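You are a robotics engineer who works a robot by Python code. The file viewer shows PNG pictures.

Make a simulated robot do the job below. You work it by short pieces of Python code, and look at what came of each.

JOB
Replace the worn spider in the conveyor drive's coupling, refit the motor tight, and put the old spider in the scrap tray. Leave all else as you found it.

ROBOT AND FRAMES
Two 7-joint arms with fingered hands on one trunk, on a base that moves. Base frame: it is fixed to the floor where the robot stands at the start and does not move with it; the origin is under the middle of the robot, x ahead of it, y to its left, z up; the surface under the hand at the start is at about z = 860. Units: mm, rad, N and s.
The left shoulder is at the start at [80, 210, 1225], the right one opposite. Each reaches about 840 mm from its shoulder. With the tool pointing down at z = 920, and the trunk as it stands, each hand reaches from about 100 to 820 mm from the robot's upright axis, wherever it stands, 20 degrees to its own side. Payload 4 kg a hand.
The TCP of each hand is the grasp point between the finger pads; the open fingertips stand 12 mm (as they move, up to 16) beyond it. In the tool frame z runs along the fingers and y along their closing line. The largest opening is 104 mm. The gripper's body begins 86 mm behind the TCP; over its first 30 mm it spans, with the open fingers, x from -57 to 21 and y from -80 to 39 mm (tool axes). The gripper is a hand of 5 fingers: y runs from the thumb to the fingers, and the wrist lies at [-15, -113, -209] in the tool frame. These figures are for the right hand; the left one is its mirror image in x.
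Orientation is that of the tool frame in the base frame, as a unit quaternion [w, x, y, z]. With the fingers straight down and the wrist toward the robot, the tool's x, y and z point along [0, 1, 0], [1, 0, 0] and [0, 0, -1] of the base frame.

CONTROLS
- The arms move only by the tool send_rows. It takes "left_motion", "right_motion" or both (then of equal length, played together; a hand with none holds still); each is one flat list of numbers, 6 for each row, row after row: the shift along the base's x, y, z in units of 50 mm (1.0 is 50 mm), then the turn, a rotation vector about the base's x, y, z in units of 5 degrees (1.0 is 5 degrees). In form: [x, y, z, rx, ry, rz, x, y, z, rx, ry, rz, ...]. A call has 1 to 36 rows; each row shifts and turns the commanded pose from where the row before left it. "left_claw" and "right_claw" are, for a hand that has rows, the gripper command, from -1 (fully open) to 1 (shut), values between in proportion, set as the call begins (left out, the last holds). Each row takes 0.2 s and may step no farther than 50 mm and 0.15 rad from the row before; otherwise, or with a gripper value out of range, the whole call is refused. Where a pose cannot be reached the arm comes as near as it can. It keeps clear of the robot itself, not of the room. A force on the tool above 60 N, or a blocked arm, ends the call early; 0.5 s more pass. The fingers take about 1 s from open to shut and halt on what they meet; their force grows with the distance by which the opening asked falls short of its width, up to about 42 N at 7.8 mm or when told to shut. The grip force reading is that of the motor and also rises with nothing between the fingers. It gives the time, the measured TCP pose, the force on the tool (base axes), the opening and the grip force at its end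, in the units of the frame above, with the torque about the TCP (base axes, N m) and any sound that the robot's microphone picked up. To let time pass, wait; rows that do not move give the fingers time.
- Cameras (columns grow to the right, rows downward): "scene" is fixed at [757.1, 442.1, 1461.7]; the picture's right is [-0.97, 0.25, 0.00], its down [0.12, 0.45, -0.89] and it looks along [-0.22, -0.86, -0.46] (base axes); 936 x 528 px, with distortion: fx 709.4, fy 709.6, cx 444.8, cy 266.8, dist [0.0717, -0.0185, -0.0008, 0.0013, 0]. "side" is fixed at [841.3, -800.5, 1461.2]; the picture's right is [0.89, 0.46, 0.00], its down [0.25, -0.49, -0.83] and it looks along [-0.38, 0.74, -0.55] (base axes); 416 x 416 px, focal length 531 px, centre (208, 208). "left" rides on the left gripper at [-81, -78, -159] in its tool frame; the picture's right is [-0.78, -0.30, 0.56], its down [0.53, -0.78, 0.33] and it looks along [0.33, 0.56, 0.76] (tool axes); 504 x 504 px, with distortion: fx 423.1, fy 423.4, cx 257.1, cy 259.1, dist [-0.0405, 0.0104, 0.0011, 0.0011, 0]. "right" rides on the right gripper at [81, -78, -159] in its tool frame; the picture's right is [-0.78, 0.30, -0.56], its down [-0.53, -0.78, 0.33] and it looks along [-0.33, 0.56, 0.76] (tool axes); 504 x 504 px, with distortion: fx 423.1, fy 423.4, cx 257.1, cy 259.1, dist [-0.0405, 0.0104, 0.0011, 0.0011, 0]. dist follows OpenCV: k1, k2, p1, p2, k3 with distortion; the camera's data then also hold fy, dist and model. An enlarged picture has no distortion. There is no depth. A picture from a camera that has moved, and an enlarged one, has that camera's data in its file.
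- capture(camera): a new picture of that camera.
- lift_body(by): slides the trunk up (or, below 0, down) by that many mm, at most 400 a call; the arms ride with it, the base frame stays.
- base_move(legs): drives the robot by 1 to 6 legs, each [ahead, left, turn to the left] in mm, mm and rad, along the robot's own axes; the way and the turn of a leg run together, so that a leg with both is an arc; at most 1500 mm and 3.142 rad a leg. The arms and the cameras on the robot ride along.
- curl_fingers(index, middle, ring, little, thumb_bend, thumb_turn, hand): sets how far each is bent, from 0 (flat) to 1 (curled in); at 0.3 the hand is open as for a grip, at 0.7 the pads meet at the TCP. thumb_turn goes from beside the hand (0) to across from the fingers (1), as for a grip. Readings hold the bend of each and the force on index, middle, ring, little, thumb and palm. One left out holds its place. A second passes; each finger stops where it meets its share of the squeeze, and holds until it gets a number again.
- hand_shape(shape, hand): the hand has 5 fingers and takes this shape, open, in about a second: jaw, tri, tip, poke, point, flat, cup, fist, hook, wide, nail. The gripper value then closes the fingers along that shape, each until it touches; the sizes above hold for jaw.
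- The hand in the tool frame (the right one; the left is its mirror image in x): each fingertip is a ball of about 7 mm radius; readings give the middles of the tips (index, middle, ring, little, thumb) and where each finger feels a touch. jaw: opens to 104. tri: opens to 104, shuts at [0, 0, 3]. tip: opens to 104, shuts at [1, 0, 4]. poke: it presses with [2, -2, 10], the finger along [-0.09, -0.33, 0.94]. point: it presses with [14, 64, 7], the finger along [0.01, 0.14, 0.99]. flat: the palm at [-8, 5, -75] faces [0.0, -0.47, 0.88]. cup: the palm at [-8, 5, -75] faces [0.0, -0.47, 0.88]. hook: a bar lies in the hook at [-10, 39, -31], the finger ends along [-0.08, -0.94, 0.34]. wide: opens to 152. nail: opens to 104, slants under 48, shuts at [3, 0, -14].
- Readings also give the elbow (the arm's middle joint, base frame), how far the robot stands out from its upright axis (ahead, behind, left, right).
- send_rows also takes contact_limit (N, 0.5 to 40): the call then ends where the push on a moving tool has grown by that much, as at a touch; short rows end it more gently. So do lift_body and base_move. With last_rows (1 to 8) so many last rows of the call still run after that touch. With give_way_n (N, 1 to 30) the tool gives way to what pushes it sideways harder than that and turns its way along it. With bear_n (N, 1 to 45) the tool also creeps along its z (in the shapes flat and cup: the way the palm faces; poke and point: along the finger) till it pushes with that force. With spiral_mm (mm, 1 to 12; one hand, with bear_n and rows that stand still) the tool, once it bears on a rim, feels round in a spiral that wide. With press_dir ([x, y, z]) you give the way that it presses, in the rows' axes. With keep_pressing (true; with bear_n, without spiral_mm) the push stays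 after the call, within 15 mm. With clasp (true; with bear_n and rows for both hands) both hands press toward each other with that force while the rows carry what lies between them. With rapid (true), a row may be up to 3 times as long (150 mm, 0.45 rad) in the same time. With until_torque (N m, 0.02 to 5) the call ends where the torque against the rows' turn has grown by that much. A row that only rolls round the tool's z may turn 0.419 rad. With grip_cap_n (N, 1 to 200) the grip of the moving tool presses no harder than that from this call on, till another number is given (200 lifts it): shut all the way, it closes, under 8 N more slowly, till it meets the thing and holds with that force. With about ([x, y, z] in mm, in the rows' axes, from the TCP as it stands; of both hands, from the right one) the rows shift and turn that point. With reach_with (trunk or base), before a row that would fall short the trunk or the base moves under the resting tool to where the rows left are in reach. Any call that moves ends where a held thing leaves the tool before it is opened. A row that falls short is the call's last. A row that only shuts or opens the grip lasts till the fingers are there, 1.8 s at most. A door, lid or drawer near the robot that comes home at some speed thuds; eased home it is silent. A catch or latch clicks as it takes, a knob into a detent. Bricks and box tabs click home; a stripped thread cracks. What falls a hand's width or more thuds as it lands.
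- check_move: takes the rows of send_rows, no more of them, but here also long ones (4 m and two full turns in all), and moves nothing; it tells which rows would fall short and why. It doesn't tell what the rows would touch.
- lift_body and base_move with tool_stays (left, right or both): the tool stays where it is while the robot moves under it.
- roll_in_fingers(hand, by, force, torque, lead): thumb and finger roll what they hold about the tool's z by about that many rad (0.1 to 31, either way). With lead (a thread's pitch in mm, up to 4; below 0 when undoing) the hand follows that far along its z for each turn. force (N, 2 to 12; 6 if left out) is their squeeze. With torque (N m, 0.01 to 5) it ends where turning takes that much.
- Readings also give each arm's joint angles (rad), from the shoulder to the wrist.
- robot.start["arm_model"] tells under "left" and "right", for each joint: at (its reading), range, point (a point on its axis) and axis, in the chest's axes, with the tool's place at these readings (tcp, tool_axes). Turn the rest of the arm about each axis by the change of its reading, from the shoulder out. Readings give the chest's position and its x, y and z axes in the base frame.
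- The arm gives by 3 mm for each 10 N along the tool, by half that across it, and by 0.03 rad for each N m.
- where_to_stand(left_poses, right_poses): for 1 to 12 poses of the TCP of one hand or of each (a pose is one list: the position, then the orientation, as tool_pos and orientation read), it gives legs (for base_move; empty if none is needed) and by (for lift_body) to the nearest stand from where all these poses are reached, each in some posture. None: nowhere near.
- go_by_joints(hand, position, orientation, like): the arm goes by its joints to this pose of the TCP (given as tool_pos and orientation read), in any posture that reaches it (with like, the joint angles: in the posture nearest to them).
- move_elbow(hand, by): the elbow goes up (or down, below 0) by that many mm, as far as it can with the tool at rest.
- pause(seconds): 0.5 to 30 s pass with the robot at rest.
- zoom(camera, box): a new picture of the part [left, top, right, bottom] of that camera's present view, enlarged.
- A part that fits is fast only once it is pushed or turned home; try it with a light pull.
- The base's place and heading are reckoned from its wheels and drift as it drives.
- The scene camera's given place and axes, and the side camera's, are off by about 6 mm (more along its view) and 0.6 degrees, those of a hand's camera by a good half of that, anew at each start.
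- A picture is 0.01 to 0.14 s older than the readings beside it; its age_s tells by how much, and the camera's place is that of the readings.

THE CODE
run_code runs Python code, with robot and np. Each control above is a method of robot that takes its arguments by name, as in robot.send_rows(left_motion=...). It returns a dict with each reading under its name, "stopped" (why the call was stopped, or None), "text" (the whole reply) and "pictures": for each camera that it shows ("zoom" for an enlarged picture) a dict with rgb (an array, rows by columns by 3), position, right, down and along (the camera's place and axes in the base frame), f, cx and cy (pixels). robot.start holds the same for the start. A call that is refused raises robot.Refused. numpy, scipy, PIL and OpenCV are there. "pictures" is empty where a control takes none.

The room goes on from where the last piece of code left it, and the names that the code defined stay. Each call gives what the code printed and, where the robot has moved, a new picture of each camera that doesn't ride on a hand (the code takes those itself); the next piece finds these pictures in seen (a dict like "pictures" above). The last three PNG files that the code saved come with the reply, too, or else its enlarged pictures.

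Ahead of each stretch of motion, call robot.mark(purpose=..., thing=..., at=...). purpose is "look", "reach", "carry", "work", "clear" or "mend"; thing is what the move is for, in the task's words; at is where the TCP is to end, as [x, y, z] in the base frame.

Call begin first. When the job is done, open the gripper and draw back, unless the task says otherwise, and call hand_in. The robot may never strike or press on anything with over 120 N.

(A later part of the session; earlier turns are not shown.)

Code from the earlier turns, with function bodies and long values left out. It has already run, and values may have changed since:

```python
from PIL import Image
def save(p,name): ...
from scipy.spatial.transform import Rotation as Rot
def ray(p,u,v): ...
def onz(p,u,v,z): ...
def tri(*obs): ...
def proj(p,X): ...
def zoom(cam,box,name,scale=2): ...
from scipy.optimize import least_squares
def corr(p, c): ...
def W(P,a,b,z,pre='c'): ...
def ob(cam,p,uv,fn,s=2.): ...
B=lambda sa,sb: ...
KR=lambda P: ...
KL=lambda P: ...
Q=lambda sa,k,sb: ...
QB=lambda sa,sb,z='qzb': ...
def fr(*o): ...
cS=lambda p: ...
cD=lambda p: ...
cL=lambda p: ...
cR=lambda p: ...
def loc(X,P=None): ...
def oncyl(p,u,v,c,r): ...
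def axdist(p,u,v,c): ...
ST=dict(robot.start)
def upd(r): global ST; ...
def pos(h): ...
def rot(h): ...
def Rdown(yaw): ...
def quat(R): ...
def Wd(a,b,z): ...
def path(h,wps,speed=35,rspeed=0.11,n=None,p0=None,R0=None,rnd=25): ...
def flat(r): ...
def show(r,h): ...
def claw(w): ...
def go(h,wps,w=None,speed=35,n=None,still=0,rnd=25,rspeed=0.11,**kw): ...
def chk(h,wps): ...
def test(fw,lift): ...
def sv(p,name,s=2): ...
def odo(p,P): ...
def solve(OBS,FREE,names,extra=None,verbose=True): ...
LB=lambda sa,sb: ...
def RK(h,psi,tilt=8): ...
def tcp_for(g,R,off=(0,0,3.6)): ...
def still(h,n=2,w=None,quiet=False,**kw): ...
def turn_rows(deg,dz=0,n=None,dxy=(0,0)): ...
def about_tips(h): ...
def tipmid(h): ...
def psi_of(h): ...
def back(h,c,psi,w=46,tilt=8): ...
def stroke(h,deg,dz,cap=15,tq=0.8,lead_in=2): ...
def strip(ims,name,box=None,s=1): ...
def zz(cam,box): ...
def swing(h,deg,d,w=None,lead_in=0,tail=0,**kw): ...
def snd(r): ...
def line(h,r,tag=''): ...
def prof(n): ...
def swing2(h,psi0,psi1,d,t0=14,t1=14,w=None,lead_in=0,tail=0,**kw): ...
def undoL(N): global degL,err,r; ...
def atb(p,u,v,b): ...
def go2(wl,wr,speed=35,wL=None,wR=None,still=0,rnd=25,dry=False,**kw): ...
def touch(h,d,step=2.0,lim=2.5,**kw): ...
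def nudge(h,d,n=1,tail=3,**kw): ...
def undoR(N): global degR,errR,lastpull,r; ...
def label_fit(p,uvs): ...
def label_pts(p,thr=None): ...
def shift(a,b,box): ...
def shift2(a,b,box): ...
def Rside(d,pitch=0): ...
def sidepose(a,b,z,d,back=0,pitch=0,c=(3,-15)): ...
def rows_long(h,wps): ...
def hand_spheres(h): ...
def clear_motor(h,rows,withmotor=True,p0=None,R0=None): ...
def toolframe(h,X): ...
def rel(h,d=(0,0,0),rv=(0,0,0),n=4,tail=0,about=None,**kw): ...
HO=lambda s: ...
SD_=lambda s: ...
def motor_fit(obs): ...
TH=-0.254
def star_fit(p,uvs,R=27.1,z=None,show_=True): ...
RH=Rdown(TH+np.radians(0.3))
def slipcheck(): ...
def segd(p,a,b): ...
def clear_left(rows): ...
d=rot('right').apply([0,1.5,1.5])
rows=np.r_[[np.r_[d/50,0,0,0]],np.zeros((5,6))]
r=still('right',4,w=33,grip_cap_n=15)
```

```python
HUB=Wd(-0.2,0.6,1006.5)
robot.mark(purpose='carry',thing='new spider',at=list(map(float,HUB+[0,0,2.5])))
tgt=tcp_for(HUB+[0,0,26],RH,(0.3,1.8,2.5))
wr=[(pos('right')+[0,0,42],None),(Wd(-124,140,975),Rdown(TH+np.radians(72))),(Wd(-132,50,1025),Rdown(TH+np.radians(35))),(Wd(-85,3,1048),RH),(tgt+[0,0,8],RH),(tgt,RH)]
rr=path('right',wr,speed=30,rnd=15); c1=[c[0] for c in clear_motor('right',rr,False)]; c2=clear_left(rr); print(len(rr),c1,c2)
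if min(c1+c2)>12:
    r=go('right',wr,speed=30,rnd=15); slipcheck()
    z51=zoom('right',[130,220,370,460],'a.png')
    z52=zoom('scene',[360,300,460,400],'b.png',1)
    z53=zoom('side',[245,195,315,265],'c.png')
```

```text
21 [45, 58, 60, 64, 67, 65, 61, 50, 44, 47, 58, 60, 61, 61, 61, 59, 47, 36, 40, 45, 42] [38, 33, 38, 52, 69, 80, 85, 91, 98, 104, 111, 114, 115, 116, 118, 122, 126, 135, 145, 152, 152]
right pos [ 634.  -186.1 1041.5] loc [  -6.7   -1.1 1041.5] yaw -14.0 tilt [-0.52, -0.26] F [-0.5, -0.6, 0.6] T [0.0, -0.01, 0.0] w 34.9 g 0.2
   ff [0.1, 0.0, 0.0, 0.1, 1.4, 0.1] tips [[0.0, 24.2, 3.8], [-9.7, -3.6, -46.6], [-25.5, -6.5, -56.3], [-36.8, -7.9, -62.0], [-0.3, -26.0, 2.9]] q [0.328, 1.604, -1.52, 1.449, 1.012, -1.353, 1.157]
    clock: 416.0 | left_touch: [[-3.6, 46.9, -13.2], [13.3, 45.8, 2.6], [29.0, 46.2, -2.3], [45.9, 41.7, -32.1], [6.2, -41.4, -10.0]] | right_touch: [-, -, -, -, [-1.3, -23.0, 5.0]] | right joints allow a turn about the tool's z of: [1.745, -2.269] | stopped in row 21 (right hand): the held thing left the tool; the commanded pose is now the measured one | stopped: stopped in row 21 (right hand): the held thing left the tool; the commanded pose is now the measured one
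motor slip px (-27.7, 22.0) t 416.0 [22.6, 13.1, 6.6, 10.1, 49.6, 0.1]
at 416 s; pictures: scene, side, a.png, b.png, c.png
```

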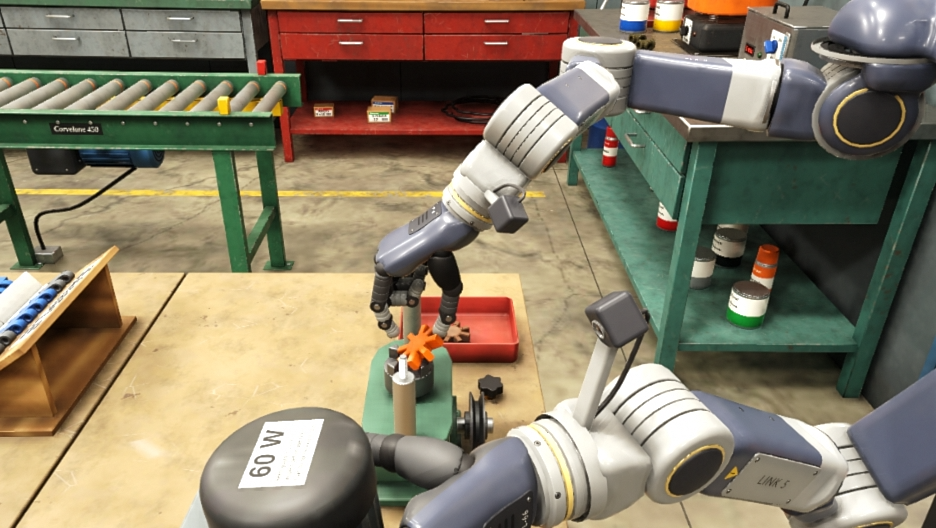

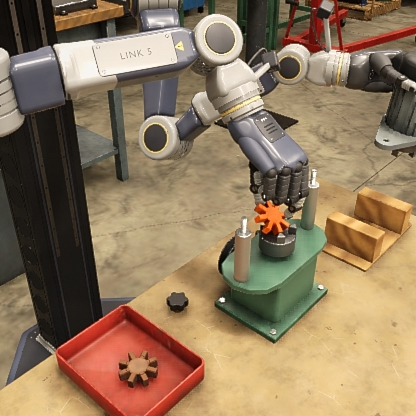

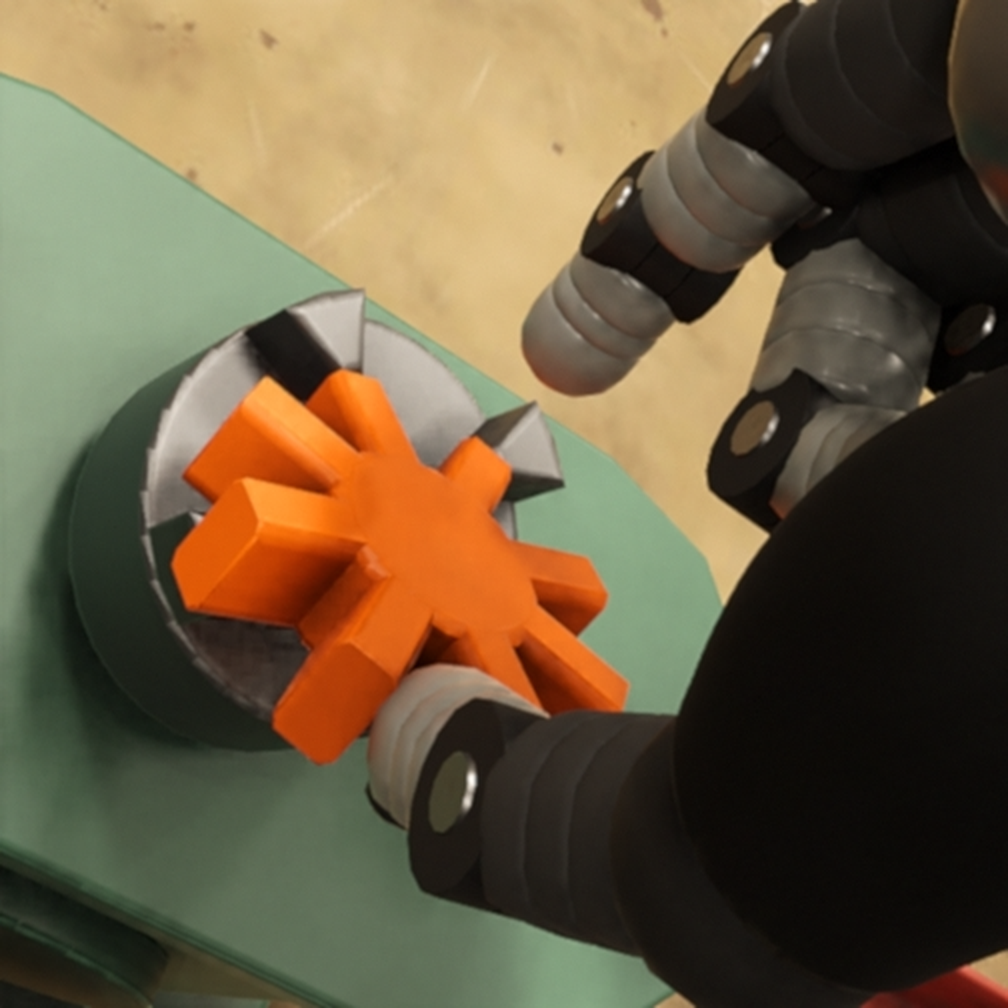

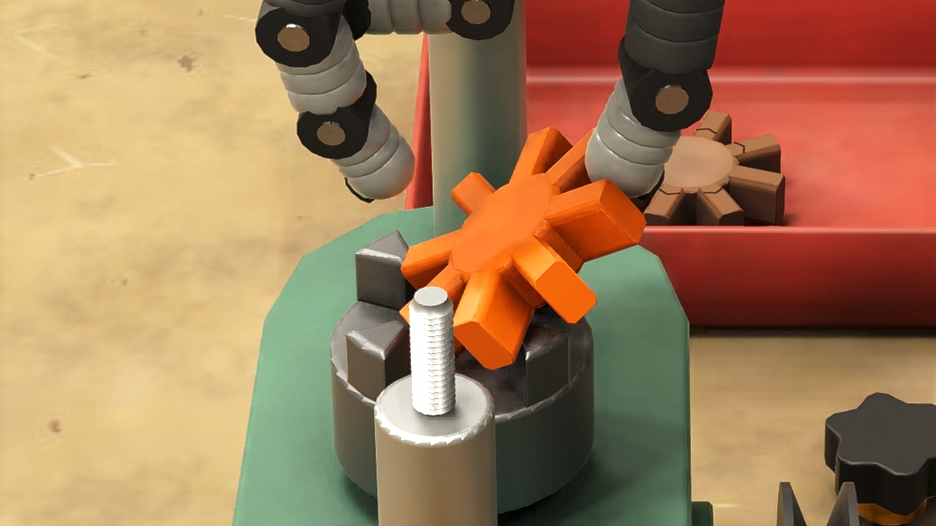

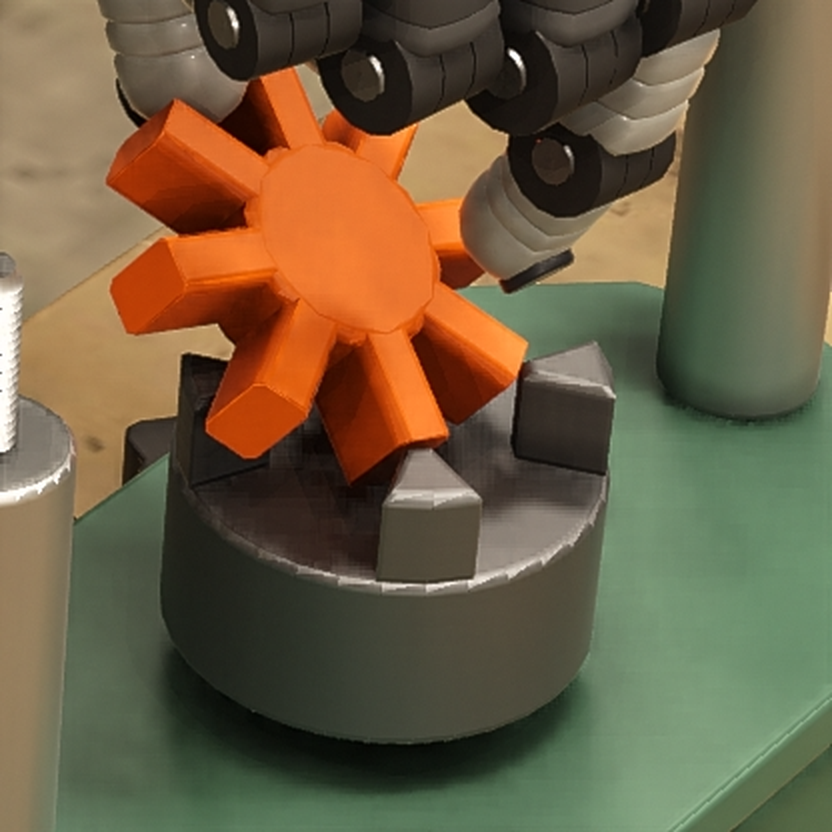

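```python
from PIL import ImageDraw
def spider_edges():
    E=[]
    for k in range(8):
        Rk=Rot.from_euler('z',k*np.pi/4)
        for z in (0,-13.5):
            q=[Rk.apply(p) for p in [(13.5,-4,z),(27.1,-4,z),(27.1,4,z),(13.5,4,z)]]; E+=[(q[i],q[i+1]) for i in range(3)]
        E+=[(Rk.apply((27.1,s,0)),Rk.apply((27.1,s,-13.5))) for s in(-4,4)]
    return E
def sp_pose(x): return Wd(*x[:3]),Rot.from_euler('z',TH)*Rot.from_rotvec(np.radians([x[3],x[4],0]))*Rot.from_euler('z',np.radians(x[5]))
def overlay(p,pc,x,name):
    im=Image.fromarray(p['rgb']).copy(); d=ImageDraw.Draw(im); c,R=sp_pose(x)
    for a,b in spider_edges():
        u=proj(pc,[c+R.apply(a),c+R.apply(b)]); d.line([tuple(u[0]),tuple(u[1])],fill=(0,255,255),width=1)
    im.save(name)
def sp_fit(obs,x0):
    # obs: (cam, uv, k) k=None centre, else top outer mid of leg k; or uv with k='any'
    def f(x):
        c,R=sp_pose(x); r=[]
        T=np.array([c+R.apply([27.1*np.cos(k*np.pi/4),27.1*np.sin(k*np.pi/4),0]) for k in range(8)])
        for p,uv,k in obs:
            if k=='c': r+=list(proj(p,c)[0]-uv)
            else:
                e=proj(p,T)-np.array(uv); r+=list(e[np.argmin(np.linalg.norm(e,axis=1))])
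        return np.array(r)
    s=least_squares(f,x0,loss='soft_l1',f_scale=4); print('spider top centre',s.x[:3],'tilt a,b',s.x[3:5],'spin',round(s.x[5],1),'rms',np.sqrt(np.mean(s.fun**2)).round(1)); return s.x
pr,ps,pd=cR(z51),cS(z52),cD(z53)
print(loc(tri((pr,440,540),(ps,502,223),(pd,345,238))[0]))
obs=[(pr,(440,540),'c'),(ps,(502,223),'c'),(pd,(345,238),'c')]+[(pr,uv,0) for uv in [(362,374),(492,452),(597,577),(372,657),(252,497),(253,395)]]+[(pd,uv,0) for uv in [(157,112),(167,258),(282,398),(428,440),(520,358)]]+[(ps,uv,0) for uv in [(540,131),(462,182),(410,258),(472,322),(550,272),(604,194)]]
xs=sp_fit(obs,[-8,0,1025,0,40,22])
overlay(z51,pr,xs,'a.png');overlay(z52,ps,xs,'b.png');overlay(z53,pd,xs,'c.png')
c,R=sp_pose(xs)
for k in range(8): print(k,loc(c+R.apply([27.1*np.cos(k*np.pi/4),27.1*np.sin(k*np.pi/4),0])),loc(c+R.apply([27.1*np.cos(k*np.pi/4),27.1*np.sin(k*np.pi/4),-13.5])))
t=np.array(ST['right_fingertips']); print('index',loc(pos('right')+rot('right').apply(t[0])),'thumb',loc(pos('right')+rot('right').apply(t[4])), 'thumb in spider',R.inv().apply(pos('right')+rot('right').apply(t[4])-c))
```

```text
[  -8.6   -1.4 1025.6]
spider top centre [  -8.8   -1.7 1025.7] tilt a,b [-1.6 36. ] spin 24.9 rms 4.7
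0 [  11.     9.6 1011. ] [   3.1    9.2 1000. ]
1 [  -1.5   23.7 1019.6] [  -9.5   23.3 1008.6]
2 [ -18.3   23.  1031.8] [ -26.2   22.6 1020.8]
3 [ -29.5    7.8 1040.4] [ -37.4    7.4 1029.5]
4 [ -28.5  -12.9 1040.4] [ -36.5  -13.3 1029.5]
5 [ -16.   -27.1 1031.8] [ -23.9  -27.4 1020.9]
6 [   0.8  -26.3 1019.6] [  -7.2  -26.7 1008.7]
7 [  11.9  -11.1 1011. ] [   4.   -11.5 1000.1]
index [  17.5   -0.8 1037.5] thumb [ -32.7   -1.8 1038.8] thumb in spider [-24.6  11.2  -3.4]
at 416 s; pictures: a.png, b.png, c.png
```

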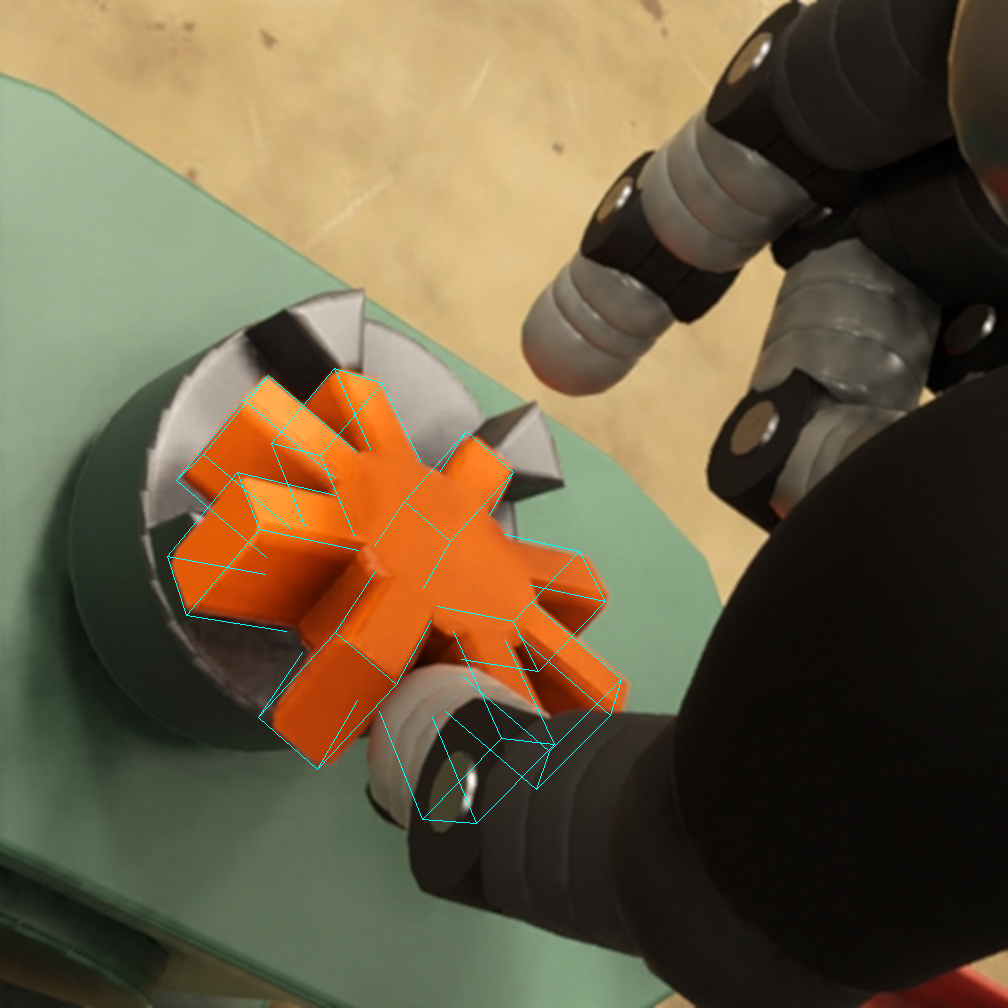

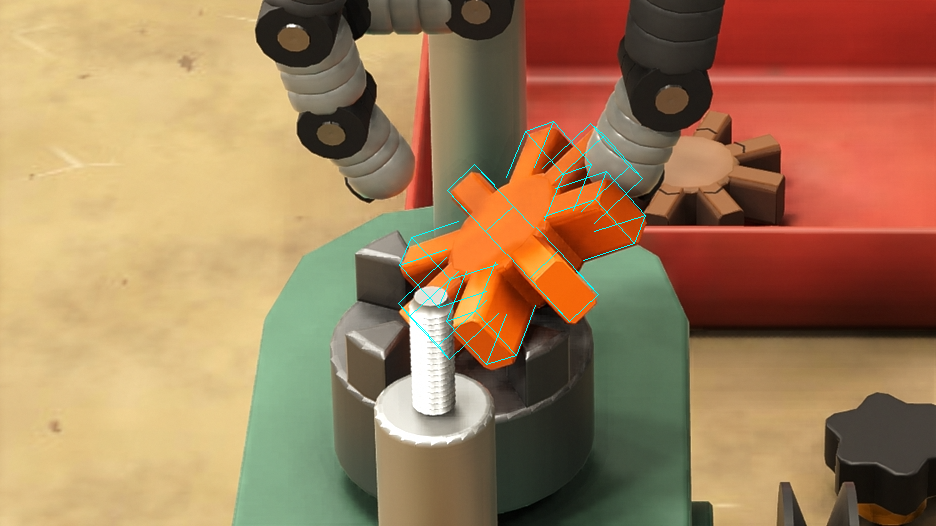

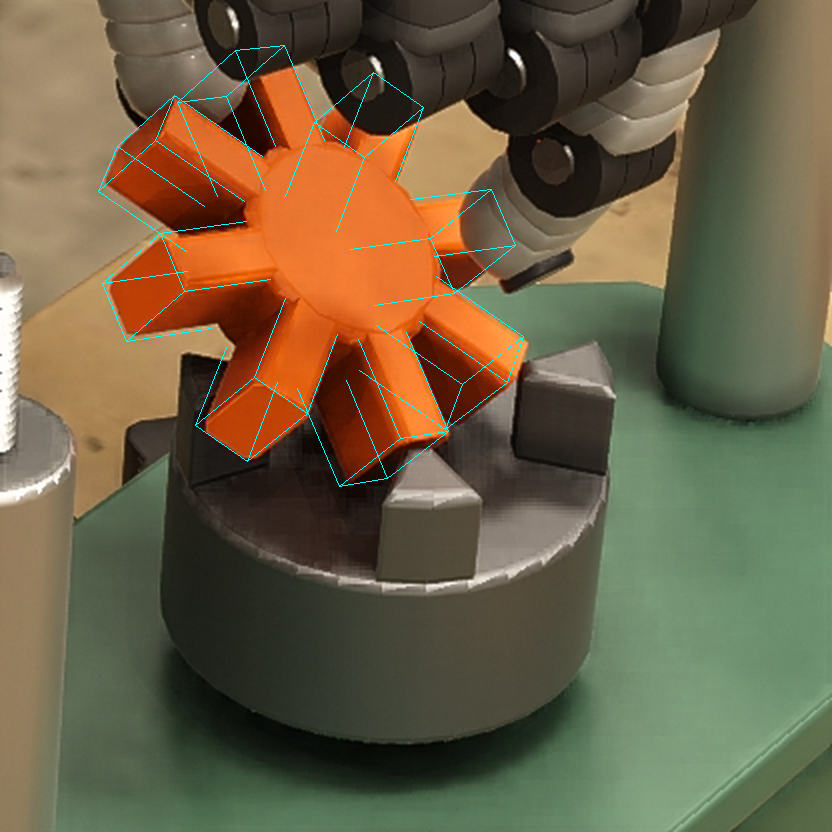

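```python
def tipw(h,i): return pos(h)+rot(h).apply(ST[h+'_fingertips'][i])
robot.mark(purpose='mend',thing='new spider',at=list(map(float,Wd(-10,-1,1025))))
r=rel('right',(0,0,0),(0,24,0),n=7,about=tipw('right',4)); print(loc(tipw('right',0)),loc(tipw('right',4))); slipcheck()
z51=zoom('right',[130,220,370,460],'a.png')
z52=zoom('scene',[360,300,460,400],'b.png',1)
z53=zoom('side',[245,195,315,265],'c.png')
```

```text
right pos [ 632.7 -185.  1030.6] loc [  -8.2   -0.4 1030.6] yaw -13.7 tilt [-23.07, 5.64] F [-0.2, 0.9, 1.9] T [-0.02, -0.02, -0.07] w 33.8 g 0.0
   ff [1.0, 0.0, 0.0, 0.0, 2.8, 0.0] tips [[0.0, 24.2, 3.8], [-9.7, -3.6, -46.6], [-25.5, -6.5, -56.3], [-36.8, -7.9, -62.0], [-0.2, -25.6, 3.4]] q [0.161, 1.583, -1.433, 0.974, 1.347, -1.531, 0.791]
    clock: 417.8 | left_touch: [[-4.3, 47.2, -13.4], [13.5, 45.1, 3.7], [28.7, 46.0, -2.3], [46.1, 41.5, -31.8], [6.1, -42.7, -10.5]] | right_touch: [[-3.8, 23.7, 11.3], -, -, -, [-0.1, -22.6, 3.4]] | right joints allow a turn about the tool's z of: [1.047, -1.396] | stopped: None
[  12.3   -0.  1017.1] [ -32.9   -1.1 1038.1]
motor slip px (-27.8, 22.2) t 417.8 [22.6, 13.2, 6.7, 10.1, 49.5, 0.0]
at 418 s; pictures: scene, side, a.png, b.png, c.png
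```

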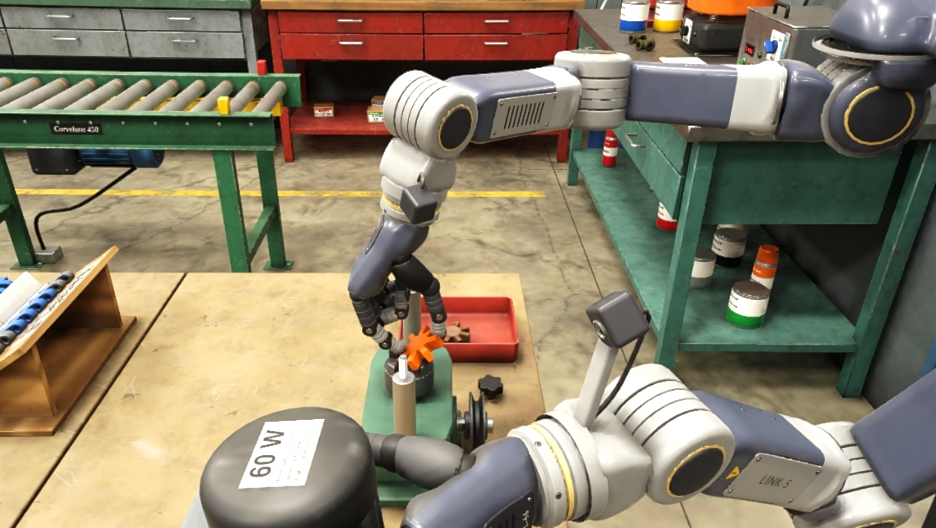

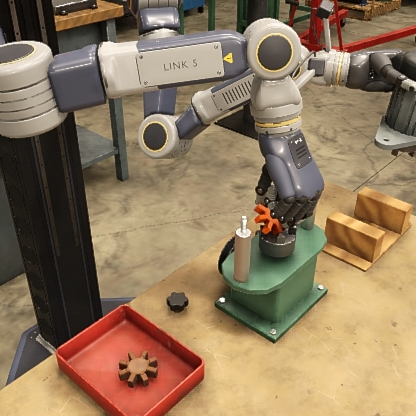

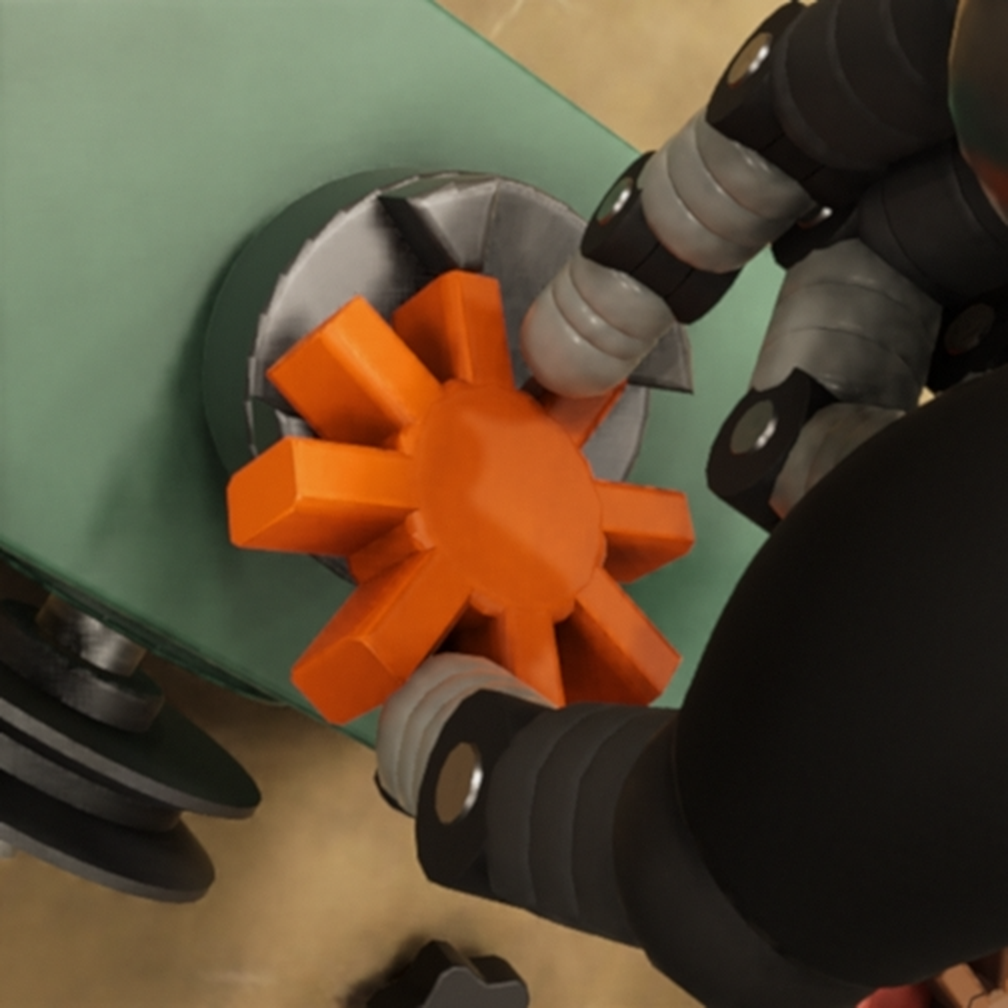

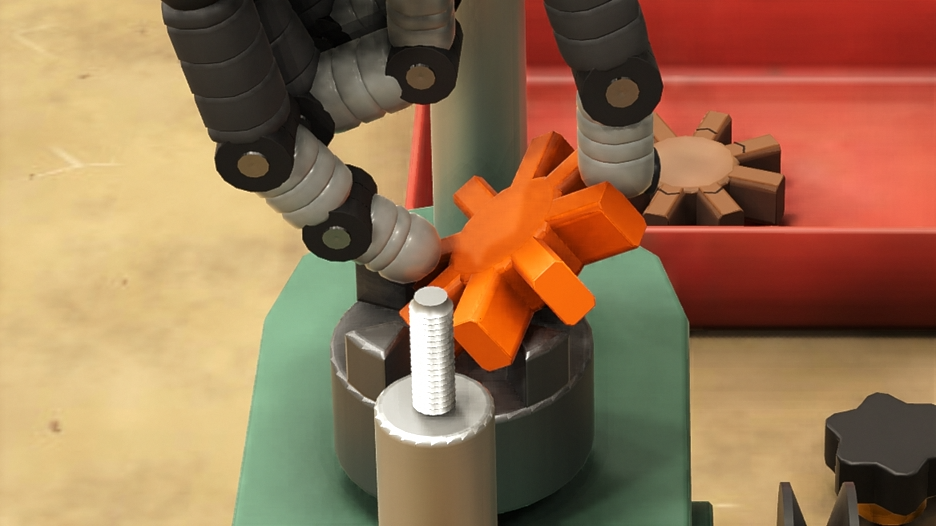

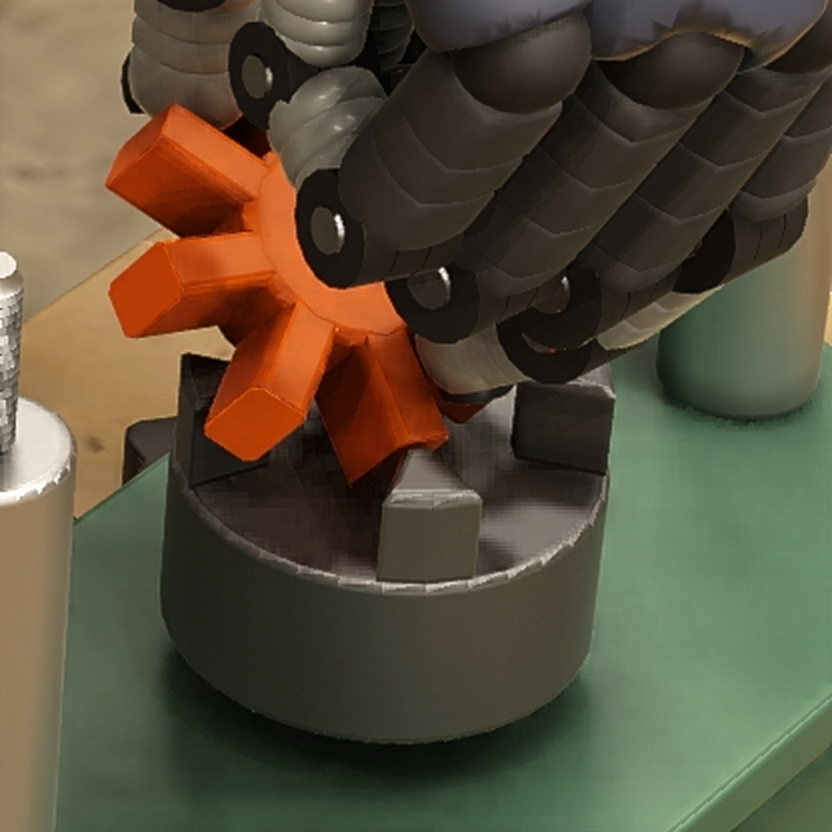

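```python
r=rel('right',(0,0,0),(0.8,12.5,1.3),n=6,about=tipw('right',4),contact_limit=14); print(loc(tipw('right',0)),loc(tipw('right',4)))
z51=zoom('right',[130,220,370,460],'a.png')
z52=zoom('scene',[360,300,460,400],'b.png',1)
```

```text
right pos [ 633.4 -184.3 1027.9] loc [  -7.7    0.5 1027.9] yaw -11.9 tilt [-33.01, 8.2] F [3.9, -0.1, 4.9] T [0.0, -0.15, 0.04] w 34.7 g 0.1
   ff [6.9, 0.0, 0.1, 0.0, 3.6, 0.0] tips [[-0.3, 23.9, 3.9], [-8.0, -2.6, -47.0], [-25.5, -6.5, -56.3], [-36.8, -7.9, -62.0], [-0.2, -25.6, 3.4]] q [0.019, 1.578, -1.395, 0.632, 1.44, -1.656, 0.574]
    clock: 419.5 | left_touch: [[-4.2, 46.8, -14.1], [12.9, 45.0, 2.9], [28.6, 45.8, -2.0], [45.9, 42.7, -32.2], [5.6, -41.5, -10.0]] | right_touch: [[-0.7, 22.8, 7.0], -, -, -, [-0.2, -22.1, 2.6]] | right joints allow a turn about the tool's z of: [0.698, -1.047] | stopped: None
[   9.2    1.1 1010.6] [ -30.3   -0.8 1040.4]
at 420 s; pictures: scene, side, a.png, b.png
```

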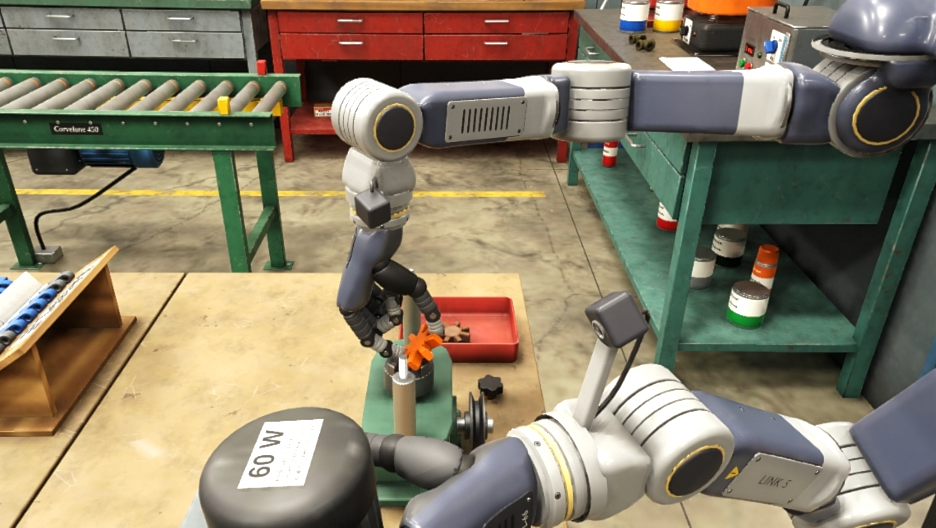

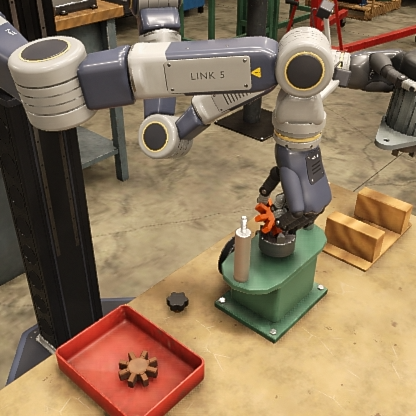

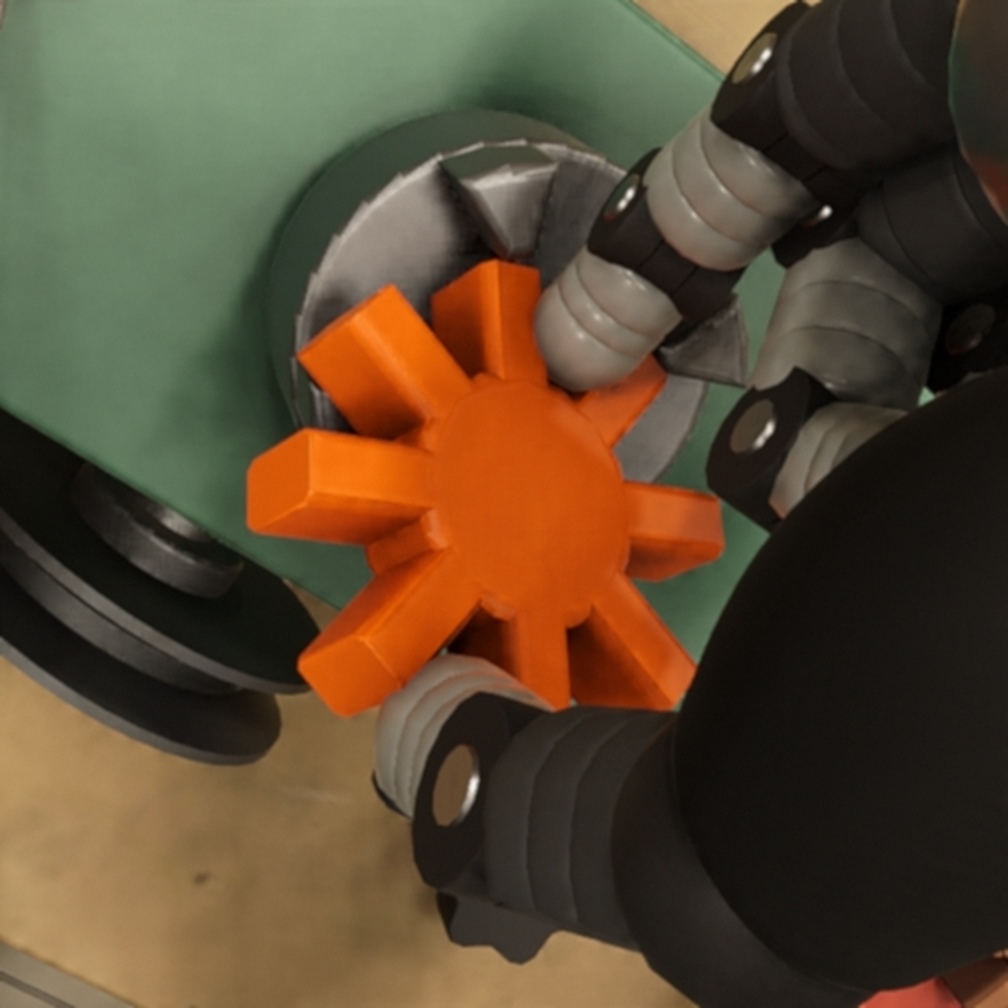

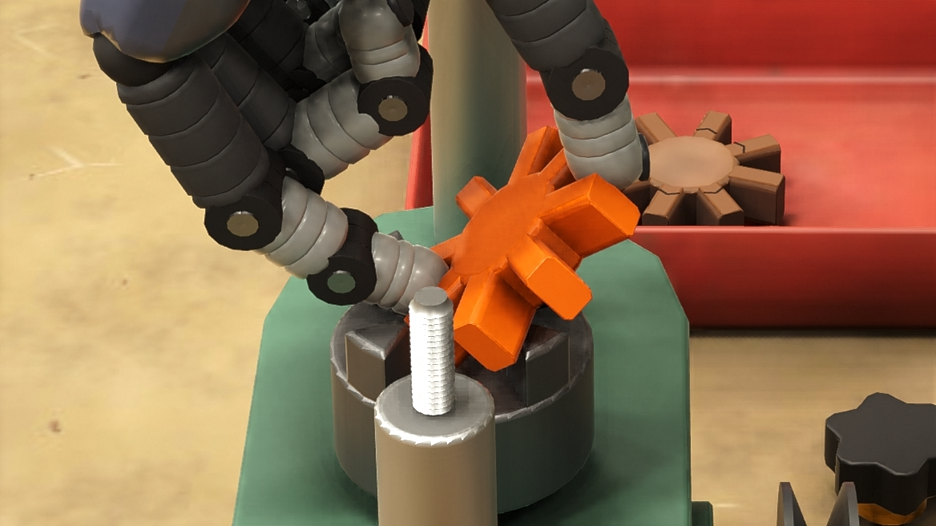

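```python
r=rel('right',(-1.0,0,-1.2),(0,7,0),n=4,tail=2,about=tipw('right',4),contact_limit=14); print(loc(tipw('right',0)),loc(tipw('right',4)))
z51=zoom('right',[130,220,370,460],'a.png')
z52=zoom('scene',[360,300,460,400],'b.png',1)
```

```text
right pos [ 631.6 -183.8 1026.7] loc [  -9.6    0.5 1026.7] yaw -11.9 tilt [-38.27, 9.57] F [6.5, -2.0, 8.4] T [-0.01, -0.15, 0.01] w 36.0 g 0.1
   ff [12.8, 0.0, 0.1, 0.0, 7.4, 0.0] tips [[0.6, 23.9, 3.2], [-8.0, -2.6, -47.0], [-25.5, -6.5, -56.3], [-36.8, -7.9, -62.0], [-0.2, -25.6, 3.4]] q [-0.101, 1.583, -1.384, 0.36, 1.463, -1.735, 0.435]
    clock: 420.9 | left_mean force: [0.19, 0.25, -25.95] | left_touch: [[-3.4, 46.9, -14.7], [12.8, 45.1, 2.8], [29.1, 46.2, -1.9], [45.6, 41.6, -32.2], [5.6, -41.9, -10.4]] | right_mean force: [7.62, -1.57, 8.54] | right_touch: [[0.0, 21.9, 4.2], -, -, -, [0.6, -23.1, 2.8]] | right joints allow a turn about the tool's z of: [0.349, -0.698] | stopped: None
[   5.5    1.9 1007.9] [ -30.4   -0.7 1041.8]
at 421 s; pictures: scene, side, a.png, b.png
```

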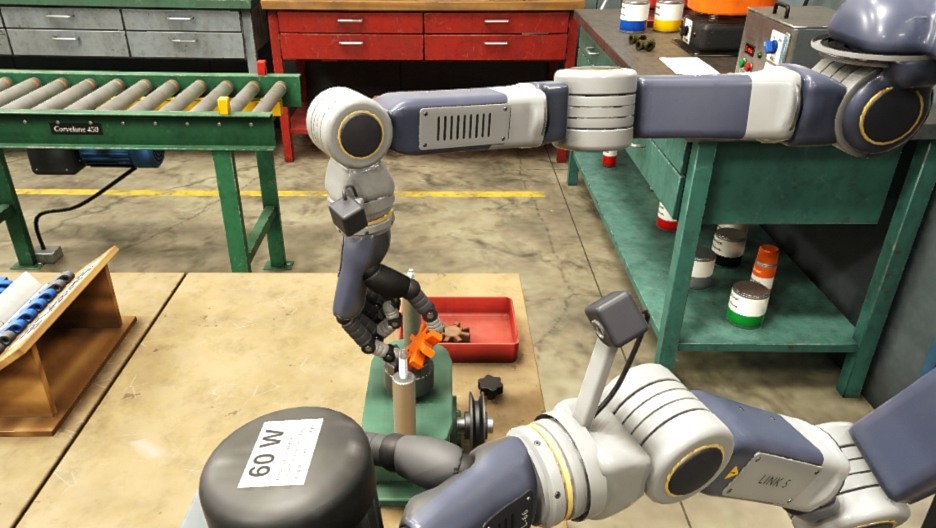

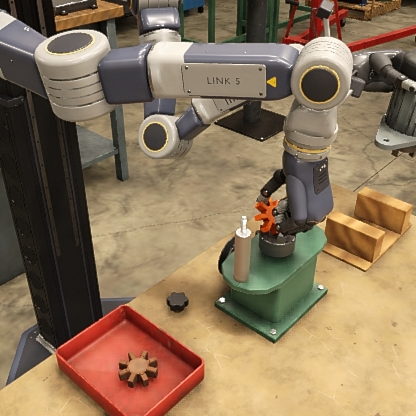

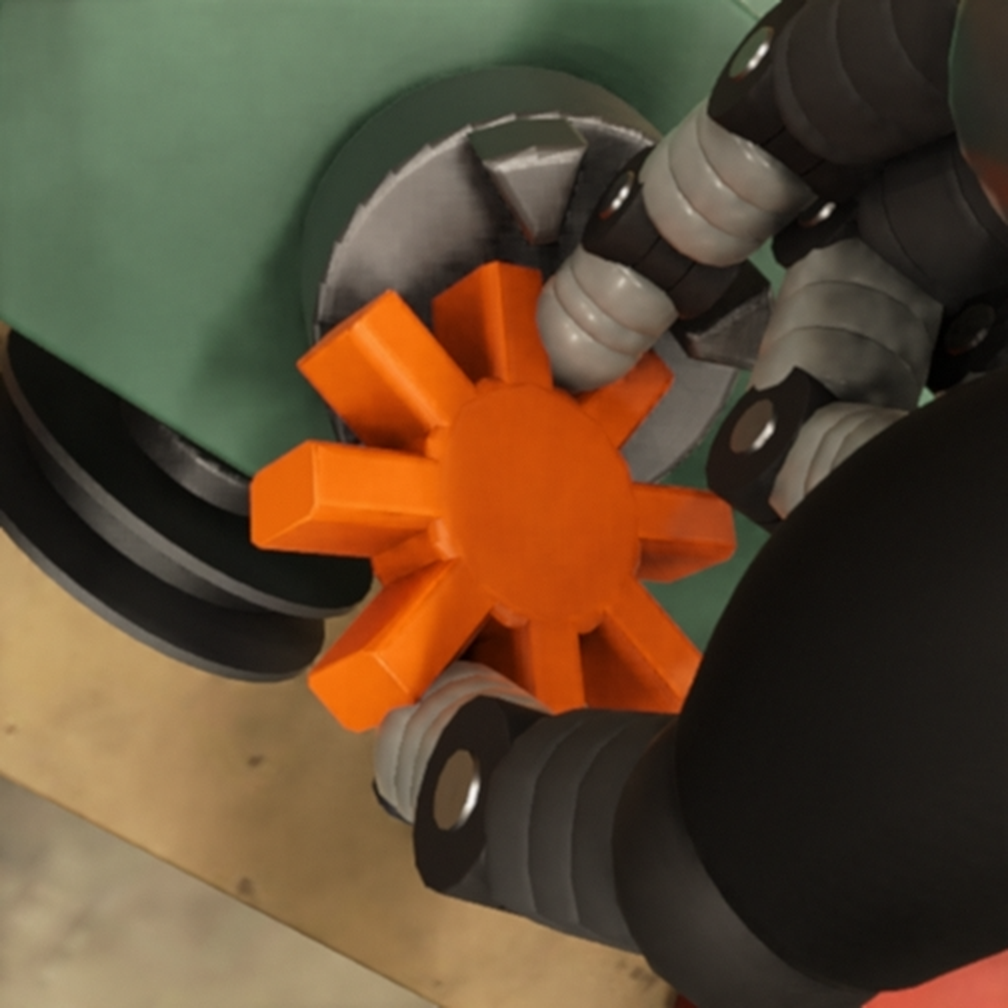

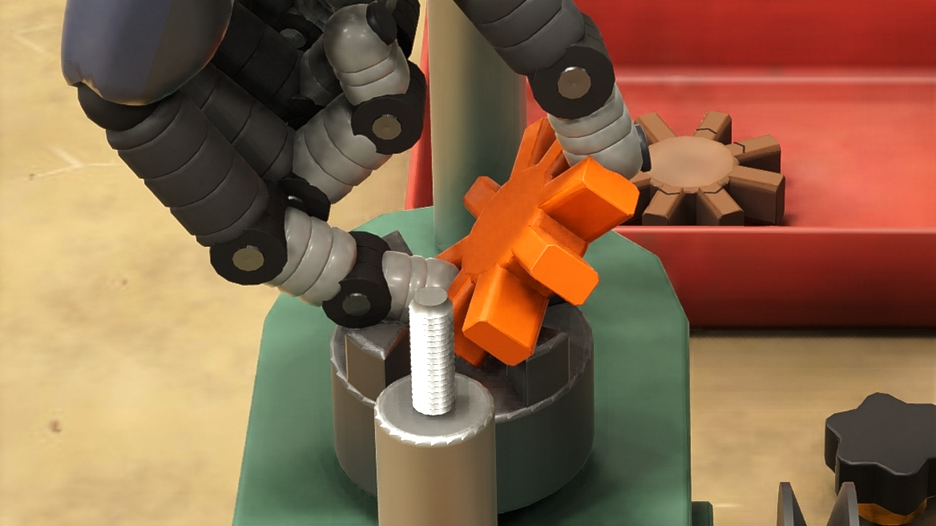

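```python
z53=zoom('side',[245,195,315,265],'c.png')
pr,ps,pd=cR(z51),cS(z52),cD(z53)
obs=[(pr,(537,503),'c'),(ps,(503,218),'c')]+[(pr,uv,0) for uv in [(520,264),(661,364),(733,522),(398,675),(314,472),(365,306)]]+[(ps,uv,0) for uv in [(538,121),(474,184),(470,322),(538,258),(582,170)]]
xs=sp_fit(obs,[-9,0,1027,0,48,24])
overlay(z51,pr,xs,'a.png');overlay(z52,ps,xs,'b.png');overlay(z53,pd,xs,'c.png')
def tips_in_spider(xs):
    c,R=sp_pose(xs); R2=R*Rot.from_euler('z',np.radians(-22.5))
    print('index in spider',R2.inv().apply(tipw('right',0)-c),'thumb',R2.inv().apply(tipw('right',4)-c))
tips_in_spider(xs)
c,R=sp_pose(xs)
for k in (0,7,1,6,2,5): print(k,loc(c+R.apply([27.1*np.cos(k*np.pi/4),27.1*np.sin(k*np.pi/4),-12.5])))
```

```text
spider top centre [  -8.2   -1.2 1025.7] tilt a,b [-2.4 48.1] spin 25.4 rms 4.9
index in spider [22.5  2.4 -1.5] thumb [-26.8   1.8  -5.7]
0 [ -1.4   9.5 998.7]
7 [ -0.3 -11.2 998.7]
1 [ -12.    23.6 1009.7]
6 [  -9.2  -26.4 1009.6]
2 [ -25.8   22.9 1025.1]
5 [ -23.1  -27.1 1025.1]
at 421 s; pictures: a.png, b.png, c.png
```

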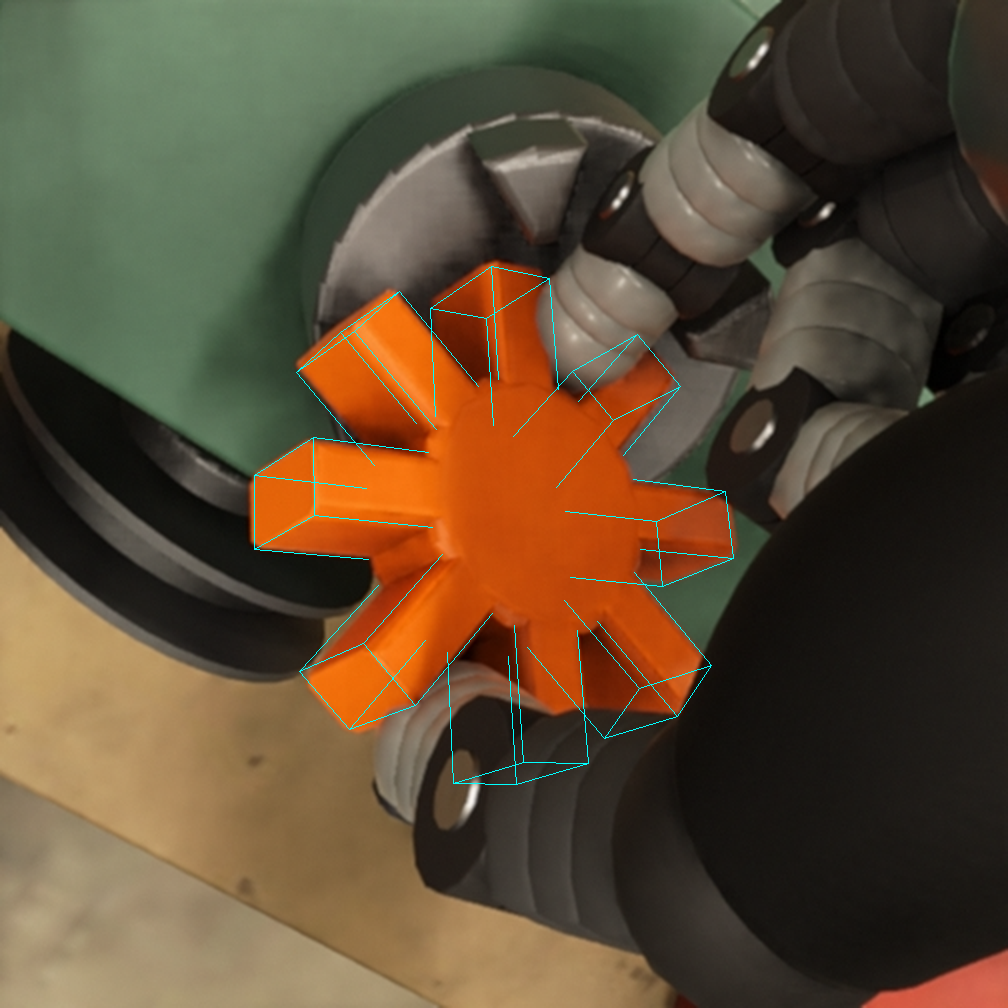

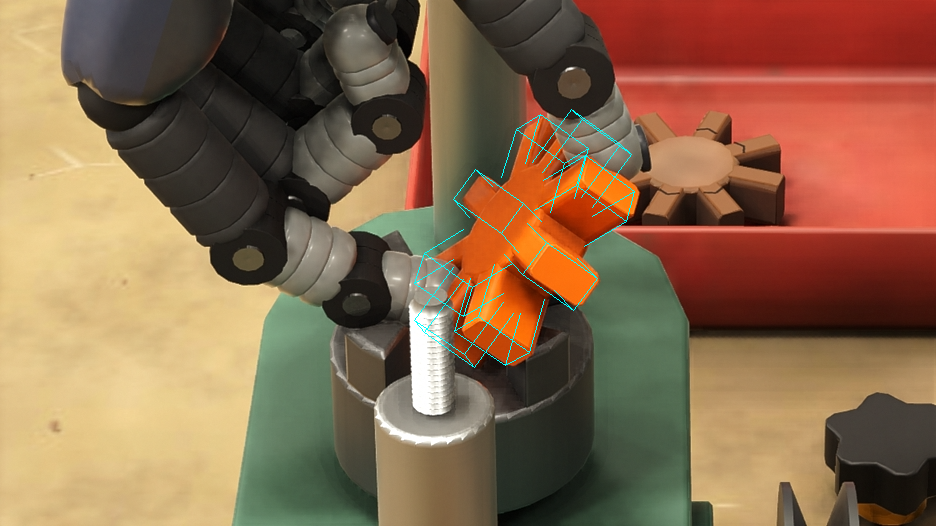

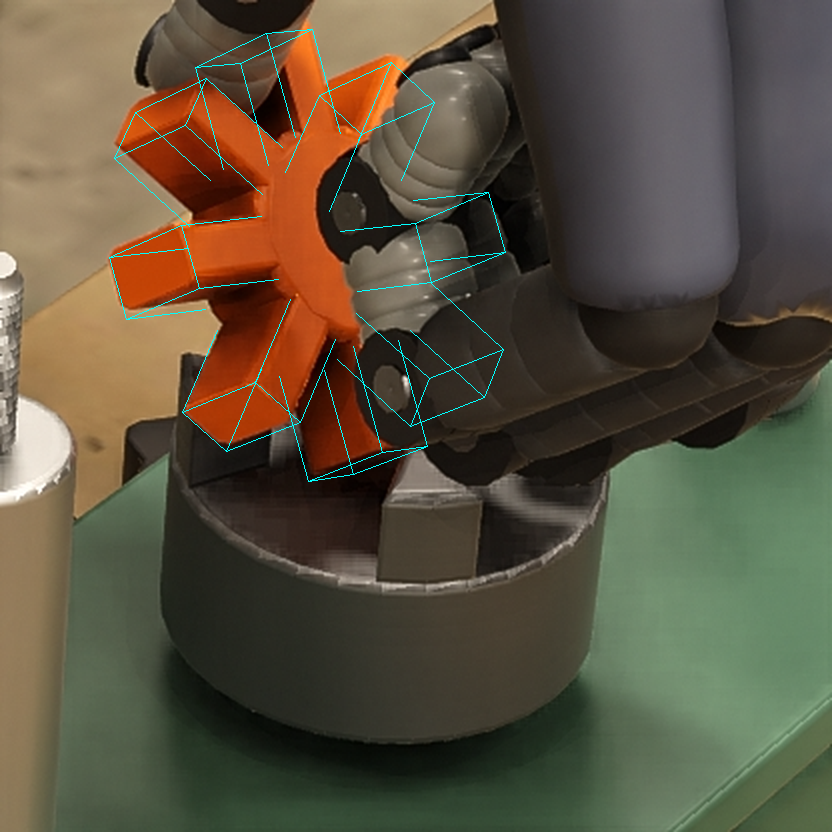

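```python
d=rot('right').apply([0,0,3.2])
r=nudge('right',d,n=2,tail=2); show(r,'right')
z51=zoom('right',[130,220,370,460],'a.png')
z52=zoom('scene',[360,300,460,400],'b.png',1)
```

```text
t 421.8 psi 2.8 tcp [ 628.  -183.4 1022.3] mid [ 624.5 -182.5 1020.8] w 30.9 Fm [2.73, -0.36, 5.22] Tz 0.01 ff 7.8 8.8  
right pos [ 628.  -183.4 1022.3] loc [ -13.1   -0.1 1022.3] yaw -11.8 tilt [-38.45, 9.63] F [1.7, -0.6, 5.8] T [0.02, -0.08, 0.01] w 30.9 g 0.0
   ff [7.8, 0.0, 0.1, 0.0, 8.8, 0.0] tips [[0.2, 23.6, 4.6], [-8.0, -2.6, -47.0], [-25.5, -6.5, -56.3], [-36.8, -7.9, -62.0], [0.0, -26.8, 2.6]] q [-0.089, 1.574, -1.382, 0.391, 1.464, -1.737, 0.45]
    clock: 421.8 | left_mean force: [0.39, 0.16, -25.49] | left_touch: [[-4.1, 46.8, -14.3], [13.4, 44.8, 3.4], [29.5, 45.7, -1.7], [46.3, 42.5, -31.9], [6.5, -41.8, -10.6]] | right_mean force: [2.73, -0.36, 5.22] | right_touch: [[-0.8, 21.6, 4.2], -, -, -, [0.1, -22.9, 4.0]] | right joints allow a turn about the tool's z of: [0.349, -0.698] | stopped: None
at 422 s; pictures: scene, side, a.png, b.png
```

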